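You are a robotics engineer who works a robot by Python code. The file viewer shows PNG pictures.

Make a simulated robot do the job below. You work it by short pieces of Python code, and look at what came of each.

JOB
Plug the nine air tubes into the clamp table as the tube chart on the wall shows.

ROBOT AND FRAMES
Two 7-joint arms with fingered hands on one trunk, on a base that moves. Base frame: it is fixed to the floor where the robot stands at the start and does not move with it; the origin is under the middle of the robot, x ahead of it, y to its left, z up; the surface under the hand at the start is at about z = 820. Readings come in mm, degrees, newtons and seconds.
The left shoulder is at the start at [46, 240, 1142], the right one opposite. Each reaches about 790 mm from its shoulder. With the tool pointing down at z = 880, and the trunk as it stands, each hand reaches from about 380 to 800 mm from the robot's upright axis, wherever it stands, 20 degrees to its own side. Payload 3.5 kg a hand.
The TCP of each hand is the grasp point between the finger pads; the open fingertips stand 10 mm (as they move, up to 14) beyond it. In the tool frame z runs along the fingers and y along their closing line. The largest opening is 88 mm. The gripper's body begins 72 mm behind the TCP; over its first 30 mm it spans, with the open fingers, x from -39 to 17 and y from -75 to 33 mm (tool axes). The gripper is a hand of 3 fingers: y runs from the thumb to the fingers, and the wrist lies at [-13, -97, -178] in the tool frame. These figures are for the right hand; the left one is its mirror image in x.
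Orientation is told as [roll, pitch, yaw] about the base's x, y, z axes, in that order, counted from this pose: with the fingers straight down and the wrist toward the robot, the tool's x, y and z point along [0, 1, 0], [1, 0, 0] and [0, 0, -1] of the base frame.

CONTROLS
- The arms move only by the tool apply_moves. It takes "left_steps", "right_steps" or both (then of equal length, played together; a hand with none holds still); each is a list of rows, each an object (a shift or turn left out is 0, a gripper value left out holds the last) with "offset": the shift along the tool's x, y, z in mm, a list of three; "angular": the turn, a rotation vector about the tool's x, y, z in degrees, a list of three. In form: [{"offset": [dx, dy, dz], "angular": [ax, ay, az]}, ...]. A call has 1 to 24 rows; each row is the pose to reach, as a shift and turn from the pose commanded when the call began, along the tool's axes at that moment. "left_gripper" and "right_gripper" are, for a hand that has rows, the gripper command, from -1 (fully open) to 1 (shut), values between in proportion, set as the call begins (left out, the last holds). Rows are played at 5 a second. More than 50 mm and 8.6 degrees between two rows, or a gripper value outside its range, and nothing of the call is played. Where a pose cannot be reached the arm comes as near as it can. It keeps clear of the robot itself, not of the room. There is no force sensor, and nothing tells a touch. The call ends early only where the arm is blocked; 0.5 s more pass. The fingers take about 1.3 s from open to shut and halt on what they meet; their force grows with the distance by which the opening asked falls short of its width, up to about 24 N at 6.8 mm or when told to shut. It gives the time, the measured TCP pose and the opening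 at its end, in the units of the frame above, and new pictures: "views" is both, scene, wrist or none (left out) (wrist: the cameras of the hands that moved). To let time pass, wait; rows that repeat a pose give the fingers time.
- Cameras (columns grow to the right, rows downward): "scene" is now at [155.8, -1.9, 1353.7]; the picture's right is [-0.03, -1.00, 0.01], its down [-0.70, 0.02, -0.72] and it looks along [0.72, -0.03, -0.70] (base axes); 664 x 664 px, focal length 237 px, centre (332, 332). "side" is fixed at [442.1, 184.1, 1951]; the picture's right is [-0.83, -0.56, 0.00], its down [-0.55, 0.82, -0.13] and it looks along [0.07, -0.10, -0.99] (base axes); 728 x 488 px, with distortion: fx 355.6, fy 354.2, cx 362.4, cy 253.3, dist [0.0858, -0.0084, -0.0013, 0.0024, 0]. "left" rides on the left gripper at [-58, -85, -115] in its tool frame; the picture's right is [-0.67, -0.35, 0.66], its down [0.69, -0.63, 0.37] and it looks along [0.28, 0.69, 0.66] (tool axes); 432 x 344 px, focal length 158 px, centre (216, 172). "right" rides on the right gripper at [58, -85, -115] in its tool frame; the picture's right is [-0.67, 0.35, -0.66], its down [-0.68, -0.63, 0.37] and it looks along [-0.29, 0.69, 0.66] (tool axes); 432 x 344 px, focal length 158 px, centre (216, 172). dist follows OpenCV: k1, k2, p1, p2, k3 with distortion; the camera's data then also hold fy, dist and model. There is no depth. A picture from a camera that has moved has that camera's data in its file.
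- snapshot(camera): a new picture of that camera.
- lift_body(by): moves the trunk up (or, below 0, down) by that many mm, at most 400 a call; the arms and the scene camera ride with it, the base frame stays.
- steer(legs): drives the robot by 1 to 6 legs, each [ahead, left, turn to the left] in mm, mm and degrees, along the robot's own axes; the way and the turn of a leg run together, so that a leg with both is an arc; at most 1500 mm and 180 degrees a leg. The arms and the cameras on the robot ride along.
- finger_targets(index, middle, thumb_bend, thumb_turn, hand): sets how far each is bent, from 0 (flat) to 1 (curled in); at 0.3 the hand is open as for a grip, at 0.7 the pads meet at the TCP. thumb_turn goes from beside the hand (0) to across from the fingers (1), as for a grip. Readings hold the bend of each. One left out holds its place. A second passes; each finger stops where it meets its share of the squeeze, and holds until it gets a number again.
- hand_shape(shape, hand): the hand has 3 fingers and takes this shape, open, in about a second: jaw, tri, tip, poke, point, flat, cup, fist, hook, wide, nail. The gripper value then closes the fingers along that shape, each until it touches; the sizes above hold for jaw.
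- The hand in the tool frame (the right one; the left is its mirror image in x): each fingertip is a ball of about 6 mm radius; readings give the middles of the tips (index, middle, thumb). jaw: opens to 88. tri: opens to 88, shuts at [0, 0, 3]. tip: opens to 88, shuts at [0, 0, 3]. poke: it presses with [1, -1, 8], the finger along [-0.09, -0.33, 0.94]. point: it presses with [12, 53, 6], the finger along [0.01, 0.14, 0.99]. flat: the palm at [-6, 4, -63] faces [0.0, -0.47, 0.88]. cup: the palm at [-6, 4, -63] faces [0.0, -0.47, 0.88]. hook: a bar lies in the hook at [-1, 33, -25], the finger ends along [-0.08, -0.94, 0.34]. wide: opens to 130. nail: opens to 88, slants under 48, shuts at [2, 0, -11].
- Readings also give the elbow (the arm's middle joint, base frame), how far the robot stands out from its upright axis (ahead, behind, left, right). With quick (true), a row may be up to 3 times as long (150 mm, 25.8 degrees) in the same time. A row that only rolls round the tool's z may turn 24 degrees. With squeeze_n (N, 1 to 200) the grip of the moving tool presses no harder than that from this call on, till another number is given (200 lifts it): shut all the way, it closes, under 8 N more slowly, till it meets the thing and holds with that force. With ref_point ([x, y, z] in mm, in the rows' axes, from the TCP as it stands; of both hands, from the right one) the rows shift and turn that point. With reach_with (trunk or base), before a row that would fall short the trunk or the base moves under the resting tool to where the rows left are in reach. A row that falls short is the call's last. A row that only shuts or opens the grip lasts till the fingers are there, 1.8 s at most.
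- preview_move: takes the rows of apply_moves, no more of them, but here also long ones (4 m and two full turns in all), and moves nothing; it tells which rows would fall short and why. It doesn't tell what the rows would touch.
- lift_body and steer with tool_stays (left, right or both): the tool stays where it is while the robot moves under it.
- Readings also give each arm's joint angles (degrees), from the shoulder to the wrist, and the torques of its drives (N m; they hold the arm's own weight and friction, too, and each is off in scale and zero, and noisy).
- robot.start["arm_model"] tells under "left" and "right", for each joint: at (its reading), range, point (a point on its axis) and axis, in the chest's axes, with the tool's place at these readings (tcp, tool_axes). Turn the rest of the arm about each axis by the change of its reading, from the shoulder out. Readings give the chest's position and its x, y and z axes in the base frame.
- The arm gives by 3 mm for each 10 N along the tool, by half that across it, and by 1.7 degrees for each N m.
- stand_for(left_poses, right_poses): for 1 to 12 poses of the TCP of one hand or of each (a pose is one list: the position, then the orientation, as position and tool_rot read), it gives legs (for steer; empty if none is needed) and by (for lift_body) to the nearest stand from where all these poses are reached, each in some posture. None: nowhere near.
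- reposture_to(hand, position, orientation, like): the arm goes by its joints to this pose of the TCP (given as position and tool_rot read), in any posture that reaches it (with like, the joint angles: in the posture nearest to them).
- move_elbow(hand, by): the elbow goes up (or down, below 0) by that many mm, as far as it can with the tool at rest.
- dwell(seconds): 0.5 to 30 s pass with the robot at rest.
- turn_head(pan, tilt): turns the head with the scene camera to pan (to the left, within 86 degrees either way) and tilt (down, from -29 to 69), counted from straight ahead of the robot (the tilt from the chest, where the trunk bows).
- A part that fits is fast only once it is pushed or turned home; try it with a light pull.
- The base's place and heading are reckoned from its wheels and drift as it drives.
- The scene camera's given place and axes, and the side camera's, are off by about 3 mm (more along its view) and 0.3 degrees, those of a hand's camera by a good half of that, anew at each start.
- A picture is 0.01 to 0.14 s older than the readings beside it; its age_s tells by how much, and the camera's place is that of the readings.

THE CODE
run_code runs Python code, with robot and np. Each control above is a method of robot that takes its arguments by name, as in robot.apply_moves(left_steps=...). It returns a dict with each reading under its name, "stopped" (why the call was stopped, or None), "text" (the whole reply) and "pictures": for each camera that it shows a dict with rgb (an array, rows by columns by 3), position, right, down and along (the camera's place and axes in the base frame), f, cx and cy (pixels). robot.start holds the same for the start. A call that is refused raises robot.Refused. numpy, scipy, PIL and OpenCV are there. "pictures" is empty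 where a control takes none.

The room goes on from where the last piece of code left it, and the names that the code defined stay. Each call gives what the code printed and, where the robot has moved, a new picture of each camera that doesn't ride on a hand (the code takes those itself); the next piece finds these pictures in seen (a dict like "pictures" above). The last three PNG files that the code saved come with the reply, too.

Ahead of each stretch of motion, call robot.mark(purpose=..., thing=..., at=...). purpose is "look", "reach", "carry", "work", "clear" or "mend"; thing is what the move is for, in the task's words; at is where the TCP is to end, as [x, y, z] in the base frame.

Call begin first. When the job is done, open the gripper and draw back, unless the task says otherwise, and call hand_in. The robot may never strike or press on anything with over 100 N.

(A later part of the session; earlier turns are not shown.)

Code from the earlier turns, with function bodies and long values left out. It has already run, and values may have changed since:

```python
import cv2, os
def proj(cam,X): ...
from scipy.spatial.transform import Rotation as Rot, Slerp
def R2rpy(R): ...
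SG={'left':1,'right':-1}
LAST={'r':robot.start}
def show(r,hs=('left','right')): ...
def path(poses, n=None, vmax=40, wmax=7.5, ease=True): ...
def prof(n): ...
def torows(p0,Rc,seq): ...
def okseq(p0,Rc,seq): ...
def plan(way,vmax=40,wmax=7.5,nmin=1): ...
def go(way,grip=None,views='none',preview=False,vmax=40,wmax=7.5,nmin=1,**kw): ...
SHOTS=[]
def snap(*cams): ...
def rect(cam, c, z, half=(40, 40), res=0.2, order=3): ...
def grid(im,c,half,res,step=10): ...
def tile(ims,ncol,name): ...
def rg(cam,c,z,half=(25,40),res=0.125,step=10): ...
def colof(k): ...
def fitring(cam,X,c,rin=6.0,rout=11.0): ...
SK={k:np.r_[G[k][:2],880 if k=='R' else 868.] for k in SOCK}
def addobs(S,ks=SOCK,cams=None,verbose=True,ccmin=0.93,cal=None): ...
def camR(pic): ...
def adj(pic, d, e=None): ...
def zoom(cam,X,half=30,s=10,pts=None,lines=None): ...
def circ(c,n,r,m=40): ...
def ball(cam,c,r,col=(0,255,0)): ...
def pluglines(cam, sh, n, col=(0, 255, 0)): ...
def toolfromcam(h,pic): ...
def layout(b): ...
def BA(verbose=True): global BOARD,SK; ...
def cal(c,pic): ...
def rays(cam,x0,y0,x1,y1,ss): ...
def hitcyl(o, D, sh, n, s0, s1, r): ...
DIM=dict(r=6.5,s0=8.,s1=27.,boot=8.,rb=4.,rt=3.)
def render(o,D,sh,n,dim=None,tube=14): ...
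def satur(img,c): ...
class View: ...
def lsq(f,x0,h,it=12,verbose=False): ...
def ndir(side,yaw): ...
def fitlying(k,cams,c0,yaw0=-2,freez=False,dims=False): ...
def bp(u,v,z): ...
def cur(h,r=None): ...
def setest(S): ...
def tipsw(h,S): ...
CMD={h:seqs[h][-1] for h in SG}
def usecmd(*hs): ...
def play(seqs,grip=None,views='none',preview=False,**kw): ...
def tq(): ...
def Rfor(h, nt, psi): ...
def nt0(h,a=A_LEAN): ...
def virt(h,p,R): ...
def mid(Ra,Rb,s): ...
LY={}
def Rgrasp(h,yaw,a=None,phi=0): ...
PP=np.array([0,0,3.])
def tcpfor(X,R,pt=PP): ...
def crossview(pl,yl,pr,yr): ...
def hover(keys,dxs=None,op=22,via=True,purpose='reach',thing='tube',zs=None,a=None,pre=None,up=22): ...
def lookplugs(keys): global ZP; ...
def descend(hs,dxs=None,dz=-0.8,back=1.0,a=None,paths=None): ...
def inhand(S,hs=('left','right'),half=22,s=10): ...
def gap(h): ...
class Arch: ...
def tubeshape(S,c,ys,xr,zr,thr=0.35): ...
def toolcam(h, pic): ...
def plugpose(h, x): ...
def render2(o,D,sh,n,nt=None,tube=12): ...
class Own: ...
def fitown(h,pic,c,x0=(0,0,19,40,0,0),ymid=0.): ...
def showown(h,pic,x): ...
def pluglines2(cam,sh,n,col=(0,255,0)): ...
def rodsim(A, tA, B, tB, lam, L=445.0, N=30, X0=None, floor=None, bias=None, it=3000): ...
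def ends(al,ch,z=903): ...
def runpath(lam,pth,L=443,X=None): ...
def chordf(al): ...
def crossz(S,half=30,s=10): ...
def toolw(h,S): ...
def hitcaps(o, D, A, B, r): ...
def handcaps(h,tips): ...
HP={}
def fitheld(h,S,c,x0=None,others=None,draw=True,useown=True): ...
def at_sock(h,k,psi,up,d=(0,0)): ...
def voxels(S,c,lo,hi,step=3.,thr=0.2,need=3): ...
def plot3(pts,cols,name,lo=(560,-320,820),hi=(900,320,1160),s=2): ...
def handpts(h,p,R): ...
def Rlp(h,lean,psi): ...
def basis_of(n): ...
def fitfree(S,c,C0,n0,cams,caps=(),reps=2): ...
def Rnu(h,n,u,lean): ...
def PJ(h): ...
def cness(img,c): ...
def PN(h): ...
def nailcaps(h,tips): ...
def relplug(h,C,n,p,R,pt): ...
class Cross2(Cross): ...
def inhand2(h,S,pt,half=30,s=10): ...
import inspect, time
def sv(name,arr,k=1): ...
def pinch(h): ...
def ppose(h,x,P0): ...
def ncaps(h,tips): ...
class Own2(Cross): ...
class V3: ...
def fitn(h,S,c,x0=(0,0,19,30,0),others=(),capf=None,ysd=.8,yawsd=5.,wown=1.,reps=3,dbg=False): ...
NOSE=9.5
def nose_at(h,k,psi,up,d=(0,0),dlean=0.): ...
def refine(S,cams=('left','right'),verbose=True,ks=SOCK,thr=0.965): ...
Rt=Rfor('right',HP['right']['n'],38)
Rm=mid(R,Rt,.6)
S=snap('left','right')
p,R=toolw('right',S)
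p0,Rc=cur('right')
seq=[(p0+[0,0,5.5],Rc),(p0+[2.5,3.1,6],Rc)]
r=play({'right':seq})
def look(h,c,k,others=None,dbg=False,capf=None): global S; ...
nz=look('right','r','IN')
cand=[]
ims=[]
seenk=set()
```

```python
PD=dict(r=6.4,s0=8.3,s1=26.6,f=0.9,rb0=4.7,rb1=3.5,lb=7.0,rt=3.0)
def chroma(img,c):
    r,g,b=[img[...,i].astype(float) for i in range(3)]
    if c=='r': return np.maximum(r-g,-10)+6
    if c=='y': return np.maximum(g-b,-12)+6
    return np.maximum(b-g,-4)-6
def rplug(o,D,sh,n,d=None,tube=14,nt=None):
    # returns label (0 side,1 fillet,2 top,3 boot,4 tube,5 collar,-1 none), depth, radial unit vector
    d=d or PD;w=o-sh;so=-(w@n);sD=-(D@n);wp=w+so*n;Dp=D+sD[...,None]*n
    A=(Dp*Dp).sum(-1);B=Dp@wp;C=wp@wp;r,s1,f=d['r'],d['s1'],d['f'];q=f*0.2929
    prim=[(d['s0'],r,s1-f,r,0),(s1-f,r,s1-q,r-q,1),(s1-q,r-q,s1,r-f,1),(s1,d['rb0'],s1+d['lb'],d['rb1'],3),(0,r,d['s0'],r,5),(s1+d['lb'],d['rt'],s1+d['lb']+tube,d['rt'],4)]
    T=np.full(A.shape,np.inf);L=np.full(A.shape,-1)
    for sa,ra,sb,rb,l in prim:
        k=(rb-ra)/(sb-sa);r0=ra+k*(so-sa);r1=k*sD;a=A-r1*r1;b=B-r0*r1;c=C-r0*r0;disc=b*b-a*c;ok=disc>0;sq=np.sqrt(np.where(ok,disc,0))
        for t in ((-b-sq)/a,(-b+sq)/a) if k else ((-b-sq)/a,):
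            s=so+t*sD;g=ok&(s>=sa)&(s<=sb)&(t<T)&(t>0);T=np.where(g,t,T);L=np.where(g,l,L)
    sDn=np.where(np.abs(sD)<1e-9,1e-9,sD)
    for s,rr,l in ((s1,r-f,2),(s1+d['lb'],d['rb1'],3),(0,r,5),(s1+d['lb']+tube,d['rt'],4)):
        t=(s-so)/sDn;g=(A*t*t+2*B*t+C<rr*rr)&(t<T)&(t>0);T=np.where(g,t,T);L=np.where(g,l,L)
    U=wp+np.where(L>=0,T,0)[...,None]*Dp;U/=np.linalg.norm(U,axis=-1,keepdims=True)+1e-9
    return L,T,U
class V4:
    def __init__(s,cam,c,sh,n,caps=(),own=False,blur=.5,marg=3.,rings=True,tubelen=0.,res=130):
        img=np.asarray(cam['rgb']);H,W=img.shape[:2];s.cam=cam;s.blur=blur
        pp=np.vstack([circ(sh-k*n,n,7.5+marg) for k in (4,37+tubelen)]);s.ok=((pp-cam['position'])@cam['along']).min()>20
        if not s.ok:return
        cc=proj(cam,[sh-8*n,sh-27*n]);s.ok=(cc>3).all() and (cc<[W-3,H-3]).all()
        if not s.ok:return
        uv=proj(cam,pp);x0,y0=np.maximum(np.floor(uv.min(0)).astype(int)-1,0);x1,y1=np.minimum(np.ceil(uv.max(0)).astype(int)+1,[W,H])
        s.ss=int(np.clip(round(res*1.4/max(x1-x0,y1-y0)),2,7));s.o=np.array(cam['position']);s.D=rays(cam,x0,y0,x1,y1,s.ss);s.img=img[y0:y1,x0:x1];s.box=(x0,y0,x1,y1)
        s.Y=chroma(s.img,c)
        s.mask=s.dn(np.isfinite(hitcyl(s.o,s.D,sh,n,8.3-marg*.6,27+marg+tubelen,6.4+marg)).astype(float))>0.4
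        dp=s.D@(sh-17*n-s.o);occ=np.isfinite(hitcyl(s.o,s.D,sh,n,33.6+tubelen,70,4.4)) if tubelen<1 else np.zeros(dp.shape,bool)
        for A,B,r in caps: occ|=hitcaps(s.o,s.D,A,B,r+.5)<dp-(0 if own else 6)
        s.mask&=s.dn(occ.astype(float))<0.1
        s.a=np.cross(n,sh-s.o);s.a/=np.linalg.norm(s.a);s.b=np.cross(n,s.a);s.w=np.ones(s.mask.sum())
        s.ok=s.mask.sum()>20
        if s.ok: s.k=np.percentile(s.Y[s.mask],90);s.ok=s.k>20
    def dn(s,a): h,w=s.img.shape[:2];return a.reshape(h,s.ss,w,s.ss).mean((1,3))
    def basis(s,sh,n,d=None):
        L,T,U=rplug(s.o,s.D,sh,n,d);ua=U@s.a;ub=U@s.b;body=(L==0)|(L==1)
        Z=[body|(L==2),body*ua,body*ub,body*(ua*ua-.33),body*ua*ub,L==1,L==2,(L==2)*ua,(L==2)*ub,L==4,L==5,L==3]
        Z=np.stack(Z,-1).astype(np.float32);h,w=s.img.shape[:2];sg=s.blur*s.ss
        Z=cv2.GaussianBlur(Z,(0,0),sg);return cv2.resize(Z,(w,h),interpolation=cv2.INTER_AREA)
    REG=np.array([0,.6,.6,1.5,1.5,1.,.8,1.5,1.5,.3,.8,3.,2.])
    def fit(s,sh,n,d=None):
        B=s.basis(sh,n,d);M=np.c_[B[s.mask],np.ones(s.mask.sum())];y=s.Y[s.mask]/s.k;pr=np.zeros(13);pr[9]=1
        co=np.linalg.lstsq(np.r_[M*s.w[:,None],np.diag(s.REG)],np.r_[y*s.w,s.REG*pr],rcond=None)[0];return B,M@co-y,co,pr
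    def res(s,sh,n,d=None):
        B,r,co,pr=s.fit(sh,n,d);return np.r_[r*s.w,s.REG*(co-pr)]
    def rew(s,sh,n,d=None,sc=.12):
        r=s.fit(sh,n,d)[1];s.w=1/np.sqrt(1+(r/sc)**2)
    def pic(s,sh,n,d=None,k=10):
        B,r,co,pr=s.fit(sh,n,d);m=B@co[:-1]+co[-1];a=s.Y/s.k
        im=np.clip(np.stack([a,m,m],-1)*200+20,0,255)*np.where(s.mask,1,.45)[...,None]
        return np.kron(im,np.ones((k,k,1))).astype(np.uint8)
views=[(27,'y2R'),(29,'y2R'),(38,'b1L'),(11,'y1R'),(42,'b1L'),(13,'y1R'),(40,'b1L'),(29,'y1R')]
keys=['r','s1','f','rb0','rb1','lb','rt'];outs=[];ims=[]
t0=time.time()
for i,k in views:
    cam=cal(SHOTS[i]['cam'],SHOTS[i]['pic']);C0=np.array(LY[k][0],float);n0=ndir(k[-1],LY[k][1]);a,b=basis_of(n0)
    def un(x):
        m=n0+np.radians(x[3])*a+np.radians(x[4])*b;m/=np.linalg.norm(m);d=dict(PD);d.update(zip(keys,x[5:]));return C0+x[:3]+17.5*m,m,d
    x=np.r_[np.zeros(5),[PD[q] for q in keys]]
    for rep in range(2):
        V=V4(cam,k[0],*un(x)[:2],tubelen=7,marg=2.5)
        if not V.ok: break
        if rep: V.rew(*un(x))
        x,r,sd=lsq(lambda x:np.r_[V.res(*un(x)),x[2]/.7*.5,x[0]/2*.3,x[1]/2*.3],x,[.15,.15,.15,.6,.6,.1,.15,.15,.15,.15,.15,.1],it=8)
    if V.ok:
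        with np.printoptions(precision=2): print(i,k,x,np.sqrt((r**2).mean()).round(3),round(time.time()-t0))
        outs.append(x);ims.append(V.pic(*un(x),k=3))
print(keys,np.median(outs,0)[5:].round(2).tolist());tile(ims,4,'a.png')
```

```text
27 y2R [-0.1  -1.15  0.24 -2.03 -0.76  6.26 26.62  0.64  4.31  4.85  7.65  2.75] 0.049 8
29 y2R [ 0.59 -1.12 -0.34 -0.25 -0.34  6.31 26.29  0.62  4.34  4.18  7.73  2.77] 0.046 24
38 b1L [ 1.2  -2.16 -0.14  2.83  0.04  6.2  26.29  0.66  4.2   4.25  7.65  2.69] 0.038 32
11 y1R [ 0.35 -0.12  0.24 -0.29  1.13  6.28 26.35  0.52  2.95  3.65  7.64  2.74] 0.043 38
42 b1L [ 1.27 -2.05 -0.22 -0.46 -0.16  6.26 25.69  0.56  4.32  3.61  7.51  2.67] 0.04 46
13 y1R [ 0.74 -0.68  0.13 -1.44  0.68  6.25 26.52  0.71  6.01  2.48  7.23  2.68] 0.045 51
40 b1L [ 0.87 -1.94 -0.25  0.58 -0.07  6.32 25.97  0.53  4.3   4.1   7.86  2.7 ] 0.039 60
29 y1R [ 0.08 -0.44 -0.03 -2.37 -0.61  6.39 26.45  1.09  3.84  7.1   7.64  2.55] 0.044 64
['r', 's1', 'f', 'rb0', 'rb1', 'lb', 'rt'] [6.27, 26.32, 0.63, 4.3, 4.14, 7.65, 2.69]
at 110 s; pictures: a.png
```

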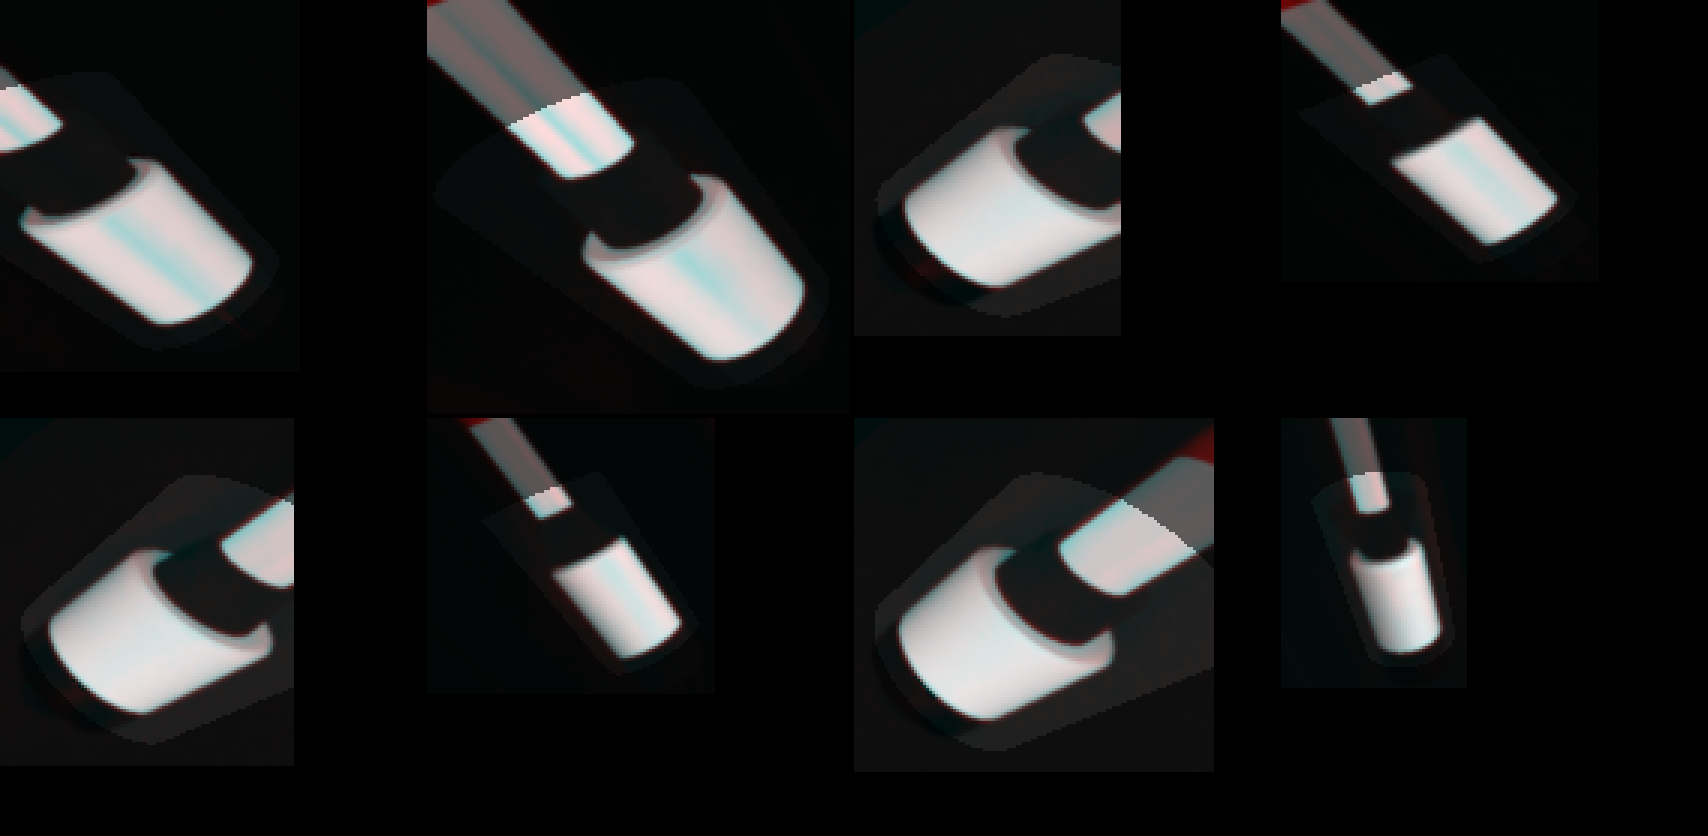

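```python
PD.update(r=6.27,s0=8.3,s1=26.3,f=0.65,rb0=4.3,rb1=3.5,lb=7.65,rt=2.72)
DIM.update(r=6.27,s1=26.3,boot=7.65)
def pinch(h):
    return PN(h) if LAST['r'][h+'_shape']=='nail' else (PP if LAST['r'][h+'_shape']=='tip' else PJ(h))
def fitn(h,S,c,x0=(0,0,19,30,0),others=(),capf=None,ysd=1.5,yawsd=8.,wown=1.,reps=3,dbg=False,tips=None,store=True,tl=3.):
    p,R=toolw(h,S);P0=pinch(h);tips=tips if tips is not None else LAST['r'][h+'_fingertips'];x=np.array(x0[:5],float);tc=(capf or ncaps)(h,tips)
    caps=[(p+R@A,p+R@B,r) for A,B,r in tc];cam=toolcam(h,S[h])
    for rep in range(reps):
        sh,n,W=ppose(h,x,P0);V0=V4(cam,c,sh,n,[q for q in tc if q[0][1]<P0[1]],True,tubelen=tl)
        Vs={o:V4(cal(o,S[o]),c,p+R@sh,R@n,caps,tubelen=tl) for o in others};Vs={o:v for o,v in Vs.items() if v.ok}
        if not V0.ok: print('no plug seen');return []
        if rep:
            V0.rew(sh,n)
            for v in Vs.values(): v.rew(p+R@sh,R@n)
        def f(x):
            sh,n,W=ppose(h,x,P0)
            return np.concatenate([V0.res(sh,n)*wown]+[v.res(p+R@sh,R@n) for v in Vs.values()]+[[x[1]/ysd*.1,x[4]/yawsd*.1]])
        x,r,sd=lsq(f,x,[.2,.2,.3,1.,1.],it=10)
    sh,n,W=ppose(h,x,P0)
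    if store: HP[h]=dict(x=x,sh=sh,n=n)
    with np.printoptions(precision=2): print(h,'w,y,s,lean,yaw',x,'sd',sd[:5],'rms',np.sqrt((r**2).mean()).round(3),list(Vs),'| nose',p+R@(sh+NOSE*n),'tilt',np.degrees((R@n)[:2]))
    ims=[zoom(cam,P0,25,10,lines=pluglines2(cam,sh,n))]
    for o,v in Vs.items():
        hf=25 if o in SG else 12
        ims.append(zoom(v.cam,p+R@(sh-12*n),hf,250//hf,lines=pluglines2(v.cam,p+R@sh,R@n)))
    if dbg: ims+=[V0.pic(sh,n,k=11)]+[v.pic(p+R@sh,R@n,k=11) for v in Vs.values()]
    return ims
t0=time.time();print(SK['IN'])
fitn('right',S,'r',[-3,0,18,11,0],others=[]);print(time.time()-t0)
fitn('right',S,'r',[-3,0,18,11,0],others=['left'],wown=0.05)
ims=fitn('right',S,'r',[-3,0,18,11,0],others=['left'],dbg=True);tile(ims,2,'a.png')
```

```text
[673.6  94.3 868.7]
right w,y,s,lean,yaw [-3.32  0.11 16.43 17.83 10.22] sd [0.14 0.14 0.17 0.25 0.25] rms 0.062 [] | nose [682.51  91.26 870.52] tilt [15.51 -5.32]
2.0413243770599365
right w,y,s,lean,yaw [-4.09 -1.97 14.9  15.37  7.68] sd [0.05 0.2  0.17 0.12 0.32] rms 0.043 ['left'] | nose [678.54  91.94 871.54] tilt [12.1  -5.67]
right w,y,s,lean,yaw [-3.52 -0.08 16.69 15.78  8.4 ] sd [0.04 0.05 0.05 0.14 0.21] rms 0.064 ['left'] | nose [681.11  90.97 870.07] tilt [12.9 -5.8]
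at 110 s; pictures: a.png
```

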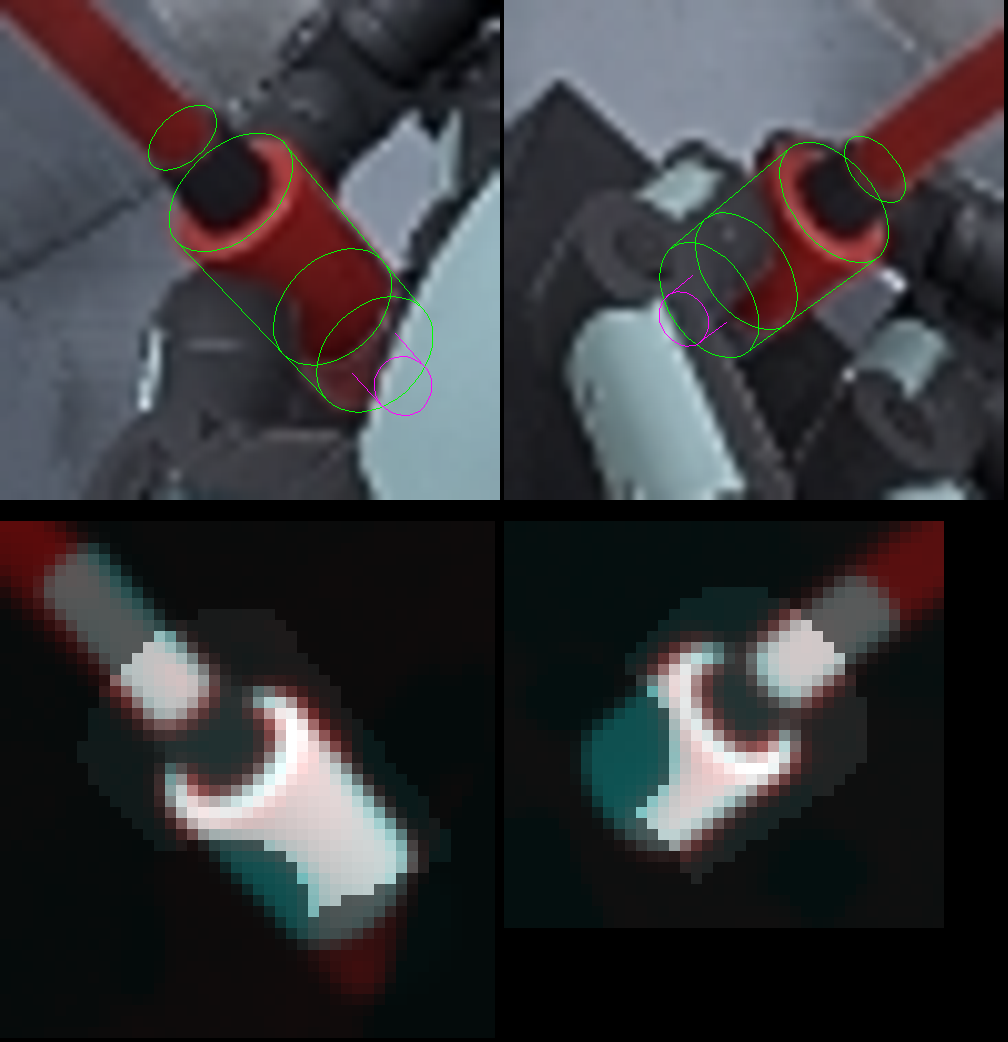

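```python
for bl in (.5,.6,.7,.8):
    V4.__init__.__defaults__=((),False,bl,3.,True,0.,130);print('blur',bl);fitn('right',S,'r',HP['right']['x'],others=['left'],store=False,reps=2)
V4.__init__.__defaults__=((),False,.62,3.,True,0.,130)
idx=[i for i,sx in enumerate(SHOTS) if sx['cam']=='right'][-6:];print(idx,[SHOTS[i]['r']['time_s'] for i in idx])
ims=[]
for i,x0 in zip(idx[1:],[(0,0,19,28,0),(-2,0,18,8,0),(-1,0,17,14,0),(-3,0,17,14,4),(-3,0,17,15,8)]):
    Sx={'right':SHOTS[i]['pic']}
    j=[j for j in (i-1,i+1) if j<len(SHOTS) and SHOTS[j]['cam']=='left'][0];Sx['left']=SHOTS[j]['pic']
    refine(Sx,verbose=False)
    ims+=fitn('right',Sx,'r',x0,others=['left'] if i>idx[1] else [],tips=SHOTS[i]['r']['right_fingertips'],store=False)[:1]
tile(ims,3,'a.png')
```

```text
blur 0.5
right w,y,s,lean,yaw [-3.52 -0.08 16.69 15.78  8.4 ] sd [0.04 0.05 0.05 0.14 0.21] rms 0.064 ['left'] | nose [681.11  90.97 870.07] tilt [12.9 -5.8]
blur 0.6
right w,y,s,lean,yaw [-3.49 -0.08 16.64 16.05  8.72] sd [0.04 0.06 0.05 0.14 0.2 ] rms 0.062 ['left'] | nose [681.31  91.01 870.15] tilt [13.3  -5.78]
blur 0.7
right w,y,s,lean,yaw [-3.48 -0.08 16.74 15.96  8.58] sd [0.04 0.05 0.05 0.14 0.2 ] rms 0.06 ['left'] | nose [681.26  91.01 870.04] tilt [13.14 -5.77]
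blur 0.8
right w,y,s,lean,yaw [-3.48 -0.13 16.79 16.07  8.51] sd [0.03 0.05 0.05 0.13 0.19] rms 0.058 ['left'] | nose [681.25  91.1  869.97] tilt [13.16 -5.64]
[111, 115, 117, 121, 123, 124] [94.8, 94.8, 98.4, 100.4, 107.2, 108.3]
right w,y,s,lean,yaw [ 0.08  0.11 16.55 25.85 -0.08] sd [0.13 0.18 0.18 0.34 0.45] rms 0.066 [] | nose [526.12 -24.82 842.24] tilt [  2.2  -39.08]
right w,y,s,lean,yaw [ 0.04  0.74 17.28 14.61 12.49] sd [0.05 0.07 0.06 0.22 0.26] rms 0.072 ['left'] | nose [675.21  87.32 893.27] tilt [  4.34 -15.25]
right w,y,s,lean,yaw [ 0.28  0.41 16.51 15.16 -2.86] sd [0.04 0.06 0.05 0.17 0.25] rms 0.059 ['left'] | nose [676.83  96.4  876.48] tilt [2.24 3.45]
right w,y,s,lean,yaw [-2.77 -0.33 15.47 16.86  4.22] sd [0.03 0.05 0.05 0.13 0.2 ] rms 0.059 ['left'] | nose [676.36  90.84 868.51] tilt [10.53 -2.35]
right w,y,s,lean,yaw [-3.5  -0.12 16.73 15.91  8.42] sd [0.04 0.06 0.05 0.14 0.21] rms 0.062 ['left'] | nose [681.14  91.05 870.02] tilt [12.99 -5.71]
at 110 s; pictures: a.png
```

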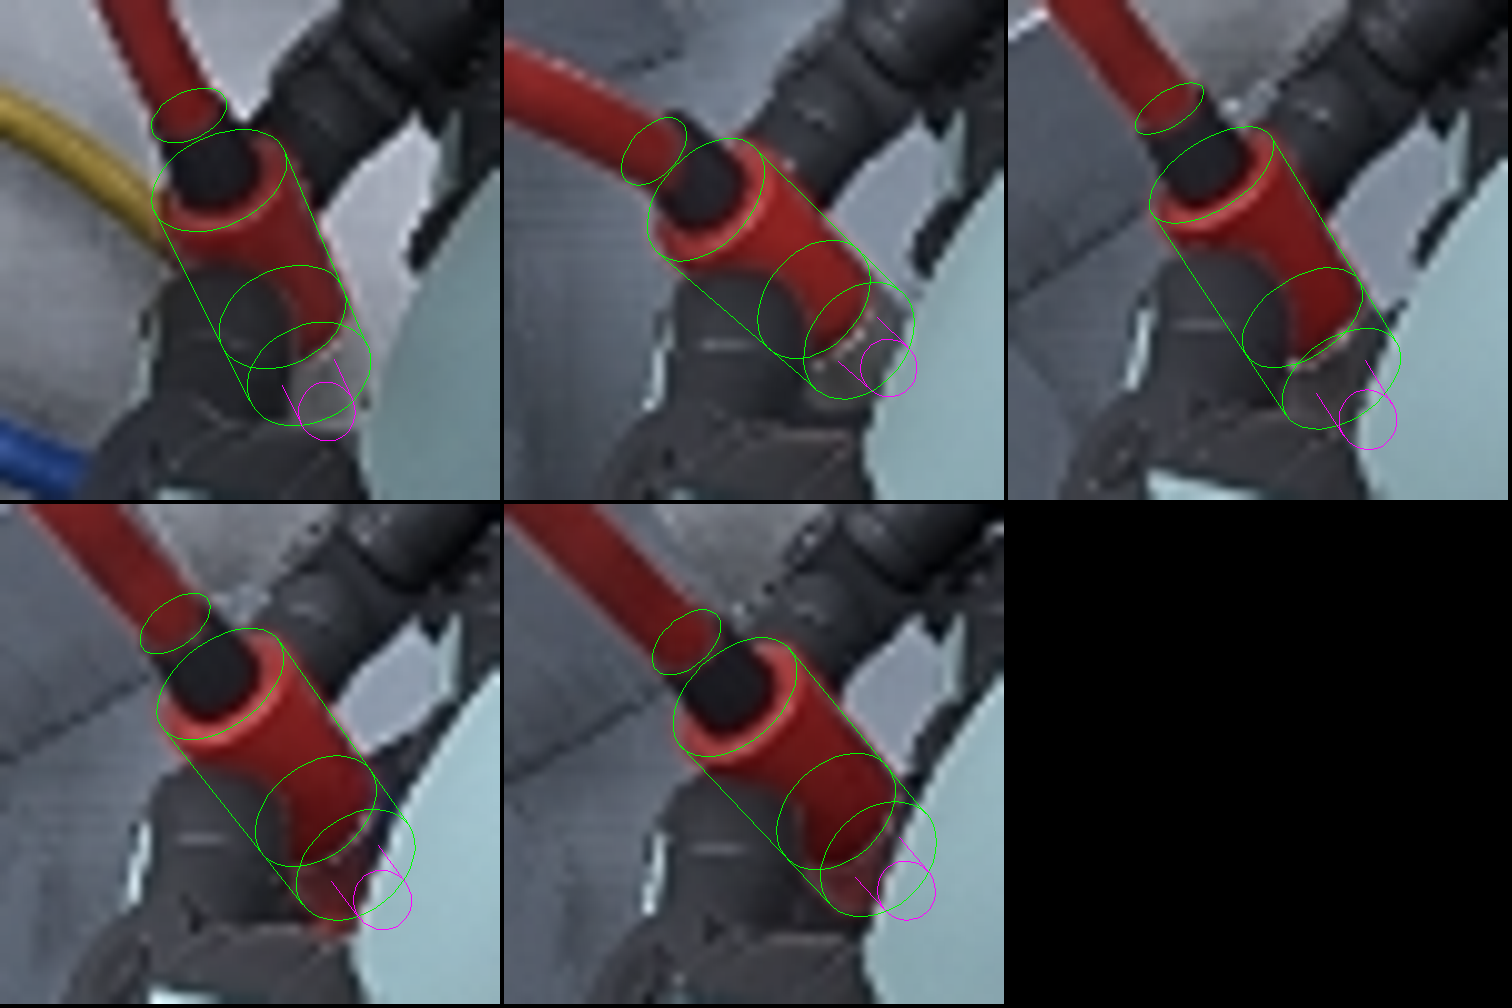

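```python
V4.__init__.__defaults__=((),False,.72,3.,True,0.,130)
nz=look('right','r','IN')
sv('b.png',np.hstack([S['left']['rgb'],S['right']['rgb']]),1.8)
print([ (sx['cam'],sx['pic'].get('age_s')) for sx in SHOTS[-6:]])
r=robot.snapshot(camera='scene');print(r['text'][:400])
```

```text
right rings ['1b', '2b', '2y', '3b', 'R', 'Db', 'Cy', 'Dy'] e [ 0.19  0.72  0.65  0.06 -0.11 -0.04] rms 0.02
left no rings
track [ 0.8 -0.4 -0.1] rot err [ 0.1  0.1 -0.2]
right w,y,s,lean,yaw [-2.29  3.59 19.24 -1.61 21.2 ] sd [0.18 0.22 0.18 0.55 0.66] rms 0.095 ['left'] | nose [684.76  79.36 871.63] tilt [ 11.98 -25.92]
in tool [ -0.52   3.4  -13.55] nose [ 11.19 -14.93   2.88]
[('left', 0.028), ('right', 0.023), ('right', 0.027), ('left', 0.037), ('right', 0.032), ('left', 0.037)]
taken
at 110 s; pictures: a.png, b.png
```

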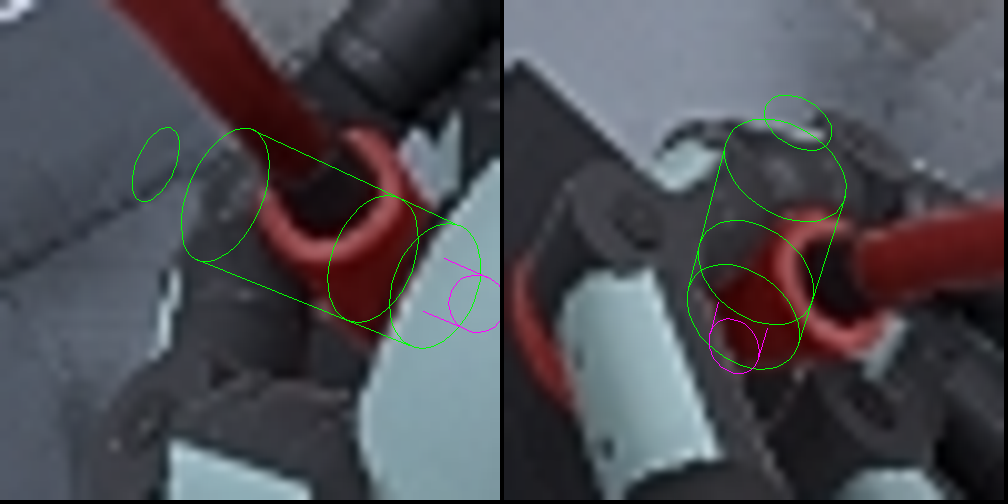

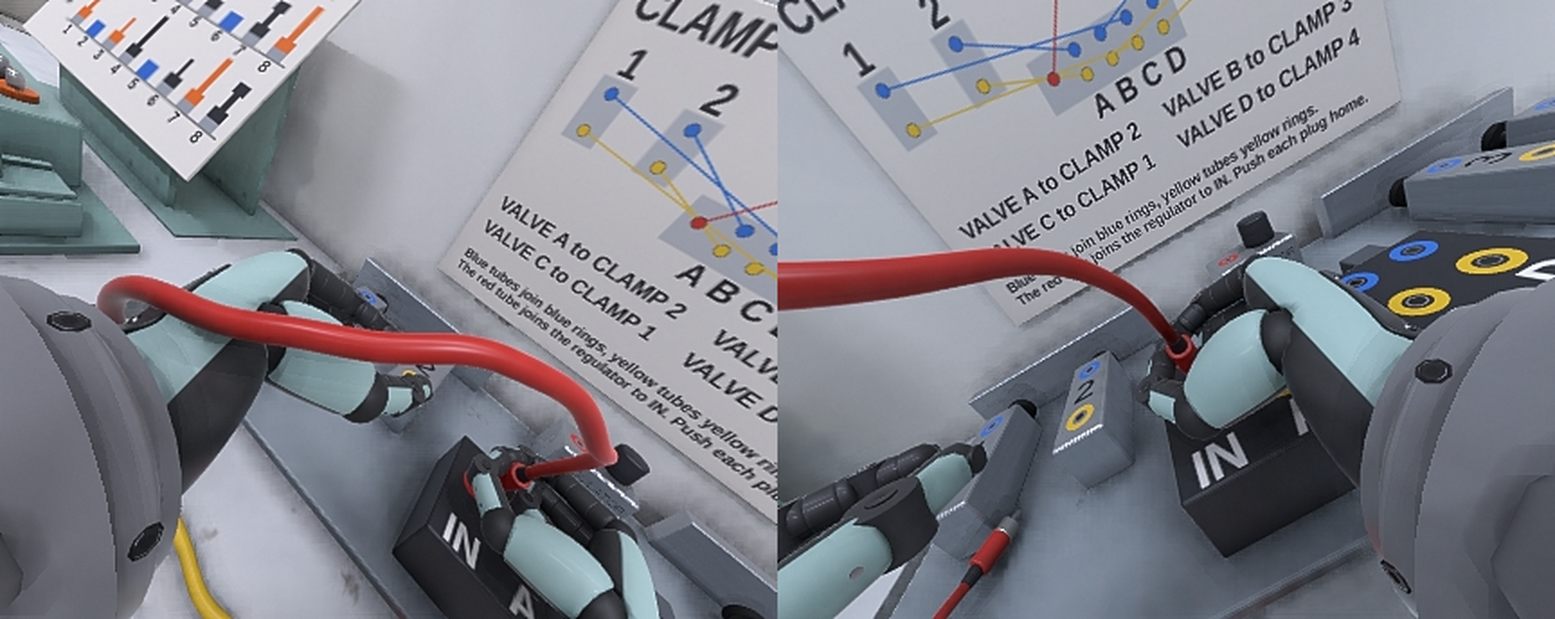

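```python
last=None
for i,sx in enumerate(SHOTS):
    r=sx['r'];t=r['time_s']
    if t==last: continue
    last=t;cams=[(j,SHOTS[j]['cam'][0:2]) for j in range(i,min(i+5,len(SHOTS))) if SHOTS[j]['r']['time_s']==t]
    def f(h):
        T=np.array(r[h+'_fingertips']);return '%s %s op%.1f gap%.1f i%s t%s z%.0f roll%.0f'%(h[0].upper(),r[h+'_shape'],r[h+'_opening'],np.linalg.norm(T[0]-T[2]),T[0].tolist(),T[2].tolist(),r[h+'_position'][2],r[h+'_tool_rot'][0])
    print(t,cams,f('left'),'|',f('right'))
```

```text
1.5 [(0, 'sc'), (1, 'si'), (2, 'le'), (3, 'ri')] L jaw op87.5 gap99.2 i[-4.3, 49.0, 2.4] t[0.7, -50.1, 0.9] z1093 roll0 | R jaw op87.9 gap98.7 i[5.2, 48.6, 2.0] t[-0.1, -50.0, 1.0] z1166 roll0
5.0 [(4, 'sc'), (5, 'si'), (6, 'le'), (7, 'ri')] L jaw op36.3 gap48.9 i[-4.6, 24.6, 3.0] t[0.2, -24.1, 2.2] z959 roll20 | R jaw op36.0 gap48.1 i[5.3, 23.8, 3.2] t[-0.5, -23.9, 1.7] z967 roll-20
6.5 [(8, 'sc'), (9, 'si'), (10, 'le'), (11, 'ri')] L jaw op36.3 gap48.9 i[-4.6, 24.6, 3.0] t[0.2, -24.1, 2.2] z860 roll25 | R jaw op36.3 gap48.1 i[5.3, 23.8, 3.2] t[-0.5, -23.9, 1.7] z858 roll-25
8.3 [(12, 'le'), (13, 'ri')] L jaw op24.2 gap34.7 i[-5.8, 16.9, 3.2] t[-0.8, -17.4, 2.4] z832 roll25 | R jaw op22.6 gap37.0 i[3.9, 20.6, 3.9] t[-0.3, -16.2, 3.5] z838 roll-25
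10.2 [(14, 'le'), (15, 'ri')] L jaw op22.0 gap34.7 i[-5.8, 16.9, 3.2] t[0.5, -17.2, 2.1] z832 roll25 | R jaw op20.2 gap33.9 i[4.9, 17.9, 3.8] t[-1.0, -15.4, 2.1] z830 roll-25
11.3 [(16, 'le'), (17, 'ri')] L jaw op5.0 gap21.5 i[-4.3, 8.4, 3.9] t[0.5, -12.5, 3.0] z832 roll25 | R jaw op3.0 gap22.0 i[5.4, 9.0, 3.8] t[-2.3, -11.6, 2.6] z833 roll-25
14.7 [(18, 'sc'), (19, 'si'), (20, 'le'), (21, 'ri')] L jaw op0.1 gap10.3 i[-4.2, -3.8, 0.2] t[3.1, 3.3, -1.6] z960 roll-65 | R jaw op0.4 gap9.9 i[5.2, -3.3, -0.1] t[-3.1, 2.0, -0.9] z959 roll65
15.6 [(22, 'le'), (23, 'ri')] L jaw op0.1 gap10.3 i[-4.2, -3.8, 0.2] t[3.1, 3.3, -1.6] z960 roll-65 | R tip op78.1 gap91.3 i[1.1, 46.8, 3.2] t[-0.6, -44.5, 3.5] z959 roll65
16.6 [(24, 'sc'), (25, 'si')] L tip op79.4 gap90.9 i[0.2, 45.7, 3.1] t[1.2, -45.2, 1.8] z960 roll-65 | R tip op83.5 gap98.6 i[0.8, 49.1, 1.9] t[0.3, -49.5, 0.4] z959 roll65
20.4 [(26, 'le'), (27, 'ri')] L tip op23.5 gap35.0 i[-0.3, 17.1, 3.5] t[0.3, -17.9, 1.9] z854 roll40 | R tip op23.4 gap34.2 i[0.6, 17.3, 2.9] t[0.3, -16.9, 2.1] z854 roll-40
21.6 [(28, 'le'), (29, 'ri')] L tip op23.6 gap34.8 i[-0.3, 17.1, 3.5] t[0.9, -17.7, 2.2] z829 roll40 | R tip op23.1 gap34.2 i[0.6, 17.3, 2.9] t[0.3, -16.9, 2.1] z830 roll-40
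22.3 [(30, 'le'), (31, 'ri')] L tip op12.5 gap25.4 i[-0.4, 13.0, 3.6] t[1.2, -12.3, 3.2] z829 roll40 | R tip op12.6 gap27.2 i[0.1, 14.8, 3.7] t[0.4, -12.4, 2.1] z830 roll-40
23.5 [(32, 'le'), (33, 'ri')] L tip op11.4 gap21.7 i[-1.1, 11.5, 3.3] t[-0.5, -10.2, 2.0] z858 roll40 | R tip op7.2 gap19.9 i[0.6, 11.0, 3.6] t[1.5, -8.9, 3.3] z856 roll-40
27.1 [(34, 'sc'), (35, 'si'), (36, 'le'), (37, 'ri')] L tip op0.2 gap7.6 i[-2.5, 4.2, 3.5] t[1.4, -1.9, 1.3] z945 roll-50 | R tip op0.2 gap10.4 i[1.1, 3.7, 3.7] t[-1.2, -6.4, 3.8] z944 roll50
30.5 [(38, 'le'), (39, 'ri')] L tip op22.3 gap35.8 i[-0.1, 17.2, 3.2] t[0.2, -18.6, 3.6] z857 roll40 | R tip op22.1 gap33.3 i[0.2, 17.0, 3.2] t[-0.3, -16.3, 2.3] z849 roll-40
33.9 [(40, 'le'), (41, 'ri')] L tip op3.2 gap19.0 i[-0.2, 9.8, 3.3] t[0.6, -9.1, 2.0] z838 roll40 | R tip op3.2 gap21.6 i[-0.1, 9.7, 4.8] t[-0.4, -11.8, 2.5] z830 roll-40
34.8 [(42, 'le'), (43, 'ri')] L tip op4.5 gap18.5 i[-0.2, 8.9, 3.7] t[-1.0, -9.6, 3.0] z851 roll40 | R tip op4.7 gap22.1 i[1.7, 9.1, 4.1] t[0.7, -13.0, 3.1] z842 roll-40
36.6 [(44, 'le'), (45, 'ri')] L tip op4.6 gap20.2 i[-1.4, 10.6, 4.3] t[-1.0, -9.6, 3.0] z851 roll40 | R tip op5.3 gap22.6 i[1.7, 9.1, 4.1] t[0.0, -13.4, 2.2] z842 roll-40
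38.6 [(46, 'le'), (47, 'ri'), (48, 'sc'), (49, 'si')] L tip op4.7 gap20.6 i[-1.4, 10.6, 4.3] t[-1.5, -9.9, 2.2] z911 roll10 | R tip op4.8 gap19.9 i[0.8, 7.8, 4.2] t[-0.3, -12.0, 2.1] z903 roll-10
40.5 [(50, 'le'), (51, 'ri'), (52, 'sc'), (53, 'si'), (54, 'le')] L tip op4.8 gap21.2 i[-1.4, 10.6, 4.3] t[-1.7, -10.4, 1.4] z949 roll-26 | R tip op2.3 gap18.2 i[0.3, 7.7, 3.6] t[0.2, -10.5, 2.4] z944 roll26
44.8 [(56, 'le'), (57, 'ri'), (58, 'sc'), (59, 'si')] L tip op4.8 gap21.2 i[-1.4, 10.6, 4.3] t[-1.7, -10.4, 1.4] z944 roll-53 | R tip op3.1 gap19.2 i[1.3, 8.3, 4.1] t[1.2, -10.9, 3.2] z942 roll58
47.5 [(60, 'le'), (61, 'ri'), (62, 'sc'), (63, 'si'), (64, 'le')] L tip op0.1 gap26.9 i[-4.5, -15.9, -4.9] t[5.0, 9.1, -2.0] z913 roll-52 | R tip op3.1 gap19.7 i[1.3, 8.3, 4.1] t[0.4, -11.3, 2.6] z933 roll55
60.0 [(68, 'le'), (69, 'ri'), (70, 'sc'), (71, 'si'), (72, 'le')] L tip op22.3 gap34.8 i[-0.2, 17.1, 3.2] t[0.2, -17.7, 2.4] z1123 roll-100 | R tip op19.0 gap34.7 i[-0.2, 17.3, 3.4] t[0.0, -17.4, 3.0] z958 roll55
65.1 [(76, 'ri'), (77, 'sc'), (78, 'si')] L tip op21.7 gap34.1 i[-0.2, 17.1, 3.2] t[0.0, -17.0, 3.1] z1123 roll-100 | R jaw op32.5 gap43.5 i[5.6, 21.9, 2.7] t[0.4, -21.3, 2.6] z978 roll41
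67.9 [(79, 'ri'), (80, 'sc'), (81, 'si')] L tip op21.7 gap34.1 i[-0.2, 17.1, 3.2] t[0.0, -17.0, 3.1] z1122 roll-100 | R jaw op0.2 gap12.2 i[5.1, 5.2, 4.2] t[-1.6, -4.8, 2.5] z966 roll41
70.2 [(82, 'ri'), (83, 'sc'), (84, 'si')] L tip op21.7 gap34.1 i[-0.2, 17.1, 3.2] t[0.0, -17.0, 3.1] z1122 roll-100 | R jaw op32.4 gap48.8 i[5.1, 23.7, 4.0] t[0.2, -24.8, 1.6] z970 roll55
71.0 [(85, 'ri'), (86, 'sc')] L tip op21.7 gap34.1 i[-0.2, 17.1, 3.2] t[0.0, -17.0, 3.1] z1123 roll-100 | R jaw op14.7 gap26.5 i[4.6, 10.1, 4.2] t[0.1, -15.9, 2.3] z972 roll55
72.2 [(87, 'ri'), (88, 'sc'), (89, 'ri'), (90, 'sc'), (91, 'si')] L tip op21.7 gap34.1 i[-0.2, 17.1, 3.2] t[0.0, -17.0, 3.1] z1123 roll-100 | R jaw op11.6 gap31.1 i[5.8, 12.2, 3.3] t[-0.5, -18.2, 2.7] z970 roll55
74.3 [(92, 'ri'), (93, 'sc')] L tip op21.7 gap34.1 i[-0.2, 17.1, 3.2] t[0.0, -17.0, 3.1] z1122 roll-100 | R jaw op7.6 gap22.4 i[6.3, 9.2, 4.1] t[-0.5, -12.0, 1.5] z970 roll55
78.1 [(94, 'le'), (95, 'ri'), (96, 'sc'), (97, 'si')] L tip op21.7 gap34.1 i[-0.2, 17.1, 3.2] t[0.0, -17.0, 3.1] z957 roll-87 | R jaw op0.0 gap9.6 i[5.3, -3.7, 0.4] t[-2.7, 1.5, 0.9] z946 roll75
84.8 [(98, 'ri'), (99, 'sc'), (100, 'si'), (101, 'le'), (102, 'ri')] L tip op21.7 gap34.1 i[-0.2, 17.1, 3.2] t[0.0, -17.0, 3.1] z957 roll-87 | R nail op20.3 gap32.1 i[1.8, 14.4, -10.4] t[0.6, -17.6, -12.4] z946 roll75
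87.8 [(106, 'ri'), (107, 'sc'), (108, 'si')] L tip op21.7 gap34.1 i[-0.2, 17.1, 3.2] t[0.0, -17.0, 3.1] z957 roll-87 | R nail op20.7 gap33.7 i[2.2, 16.1, -11.5] t[0.6, -17.6, -12.4] z847 roll22
90.5 [(109, 'ri')] L tip op21.7 gap34.1 i[-0.2, 17.1, 3.2] t[0.0, -17.0, 3.1] z957 roll-87 | R nail op7.1 gap19.3 i[2.9, 7.9, -9.5] t[2.6, -11.3, -11.7] z830 roll21
93.7 [(110, 'ri')] L tip op21.7 gap34.1 i[-0.2, 17.1, 3.2] t[0.0, -17.0, 3.1] z957 roll-87 | R nail op7.8 gap21.5 i[3.0, 8.4, -9.3] t[2.0, -12.9, -11.7] z831 roll21
94.8 [(111, 'ri'), (112, 'sc'), (113, 'si'), (114, 'le'), (115, 'ri')] L tip op21.7 gap34.1 i[-0.2, 17.1, 3.2] t[0.0, -17.0, 3.1] z957 roll-87 | R nail op6.1 gap20.1 i[3.0, 8.4, -9.3] t[1.6, -11.5, -11.9] z850 roll21
98.4 [(116, 'le'), (117, 'ri'), (118, 'sc'), (119, 'si')] L tip op21.7 gap34.1 i[-0.2, 17.1, 3.2] t[0.0, -17.0, 3.1] z926 roll-76 | R nail op5.9 gap19.4 i[3.0, 8.4, -9.3] t[1.4, -10.8, -11.4] z912 roll65
100.4 [(120, 'le'), (121, 'ri')] L tip op21.7 gap34.1 i[-0.2, 17.1, 3.2] t[0.0, -17.0, 3.1] z927 roll-76 | R nail op5.9 gap20.0 i[3.0, 8.4, -9.3] t[3.0, -11.3, -12.7] z899 roll79
107.2 [(122, 'le'), (123, 'ri')] L tip op21.7 gap34.1 i[-0.2, 17.1, 3.2] t[0.0, -17.0, 3.1] z928 roll-76 | R nail op6.8 gap17.5 i[3.1, 6.6, -11.2] t[1.9, -10.8, -11.9] z889 roll78
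108.3 [(124, 'ri'), (125, 'le'), (126, 'ri'), (127, 'le')] L tip op21.7 gap34.1 i[-0.2, 17.1, 3.2] t[0.0, -17.0, 3.1] z928 roll-76 | R nail op7.1 gap18.5 i[4.1, 7.1, -12.6] t[0.9, -11.1, -12.0] z893 roll78
at 110 s; pictures: none, as the robot has not moved
```

```python
def tcaps(h,tips):
    s=-SG[h];ti,tt=np.array(tips[0]),np.array(tips[2])
    return [(tt,tt+[0,-9,-20],6.6),(tt+[0,-9,-20],tt+[s*2,-16,-50],10.),(ti,ti+[s*2,8,-16],6.),(ti+[s*2,8,-16],ti+[s*6,15,-40],8.)]
keepr=LAST['r'];ims=[]
for h,ids in (('left',[30,32,40,42,44,46,50,56]),('right',[31,33,41,43,45,47,51,57,61])):
    x=[1,0,18,40,0]
    for i in ids:
        LAST['r']=SHOTS[i]['r'];print(LAST['r']['time_s'],end=' ')
        if i in (40,41): x=[1,0,18,40,0]
        keep=dict(HP)
        im=fitn(h,{h:SHOTS[i]['pic']},'r',x,capf=tcaps,tl=4.)
        if im: x=HP[h]['x'];ims.append(cv2.resize(im[0],(300,300)))
        HP.update(keep)
LAST['r']=keepr;tile(ims,6,'a.png')
```

```text
22.3 left w,y,s,lean,yaw [-1.42 -1.25 16.81 37.13 -3.02] sd [0.13 0.21 0.3  0.41 0.59] rms 0.08 [] | nose [582.42 225.13 830.7 ] tilt [-0.19 57.21]
23.5 left w,y,s,lean,yaw [-1.12  0.18 15.98 35.94  1.34] sd [0.13 0.17 0.2  0.38 0.46] rms 0.064 [] | nose [584.66 221.7  857.69] tilt [ 4.08 56.99]
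33.9 left w,y,s,lean,yaw [ 0.23  0.7  18.37 36.69 -3.6 ] sd [0.13 0.21 0.27 0.39 0.53] rms 0.07 [] | nose [622.04 280.34 837.38] tilt [ 2.09 57.16]
34.8 left w,y,s,lean,yaw [ 0.98  0.18 17.16 37.08 -0.04] sd [0.16 0.2  0.24 0.43 0.54] rms 0.06 [] | nose [624.38 280.33 848.35] tilt [ 5.71 56.94]
36.6 left w,y,s,lean,yaw [ 0.98  0.18 17.16 37.08 -0.04] sd [0.16 0.2  0.23 0.43 0.54] rms 0.063 [] | nose [624.24 280.45 848.26] tilt [ 5.7  56.94]
38.6 left w,y,s,lean,yaw [ 1.14  0.11 16.47 34.06  0.02] sd [0.13 0.15 0.17 0.32 0.35] rms 0.058 [] | nose [644.02 266.4  896.18] tilt [ 4.11 52.17]
40.5 left w,y,s,lean,yaw [ 1.12 -0.48 15.94 33.13 -2.19] sd [0.09 0.14 0.14 0.33 0.41] rms 0.064 [] | nose [690.06 230.   923.82] tilt [-0.87 29.42]
44.8 left w,y,s,lean,yaw [ 1.57 -0.48 16.18 35.28 -3.53] sd [0.09 0.15 0.18 0.29 0.36] rms 0.065 [] | nose [736.51 107.01 916.58] tilt [-3.81  0.44]
22.3 right w,y,s,lean,yaw [-0.6   0.37 17.4  39.89 -1.44] sd [0.08 0.15 0.22 0.33 0.52] rms 0.06 [] | nose [ 553.36 -291.7   827.92] tilt [ -4.3  -57.13]
23.5 right w,y,s,lean,yaw [ 0.83  1.73 18.7  37.57  2.34] sd [0.13 0.18 0.25 0.47 0.57] rms 0.063 [] | nose [ 555.36 -291.75  854.04] tilt [ -0.46 -57.25]
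33.9 right w,y,s,lean,yaw [ 0.66 -0.39 17.35 40.38 -0.32] sd [0.12 0.2  0.23 0.37 0.56] rms 0.057 [] | nose [ 568.93 -237.12  828.05] tilt [ -8.11 -56.72]
34.8 right w,y,s,lean,yaw [ 1.69 -0.54 17.76 37.58  0.16] sd [0.11 0.16 0.22 0.39 0.54] rms 0.056 [] | nose [ 567.34 -237.4   840.09] tilt [ -7.84 -56.71]
36.6 right w,y,s,lean,yaw [ 1.44 -1.08 16.83 38.5   0.73] sd [0.15 0.24 0.31 0.37 0.5 ] rms 0.059 [] | nose [ 567.12 -236.31  839.88] tilt [ -7.26 -56.82]
38.6 right w,y,s,lean,yaw [ 1.02 -1.37 17.21 30.28 -0.55] sd [0.13 0.17 0.22 0.42 0.44] rms 0.058 [] | nose [ 598.43 -221.68  890.32] tilt [ -6.48 -53.36]
40.5 right w,y,s,lean,yaw [ 3.23 -0.87 17.25 28.43 -4.56] sd [0.13 0.15 0.15 0.37 0.43] rms 0.056 [] | nose [ 669.77 -182.56  917.09] tilt [ -6.87 -32.75]
44.8 right w,y,s,lean,yaw [ 3.17 -1.59 16.48 32.18 -4.48] sd [0.14 0.18 0.22 0.37 0.44] rms 0.055 [] | nose [719.93 -66.04 915.75] tilt [-4.49  0.15]
47.5 right w,y,s,lean,yaw [ 3.1  -1.44 16.47 22.96  3.24] sd [0.15 0.13 0.15 0.43 0.39] rms 0.05 [] | nose [ 716.11 -115.62  906.61] tilt [  4.77 -12.92]
at 110 s; pictures: a.png
```

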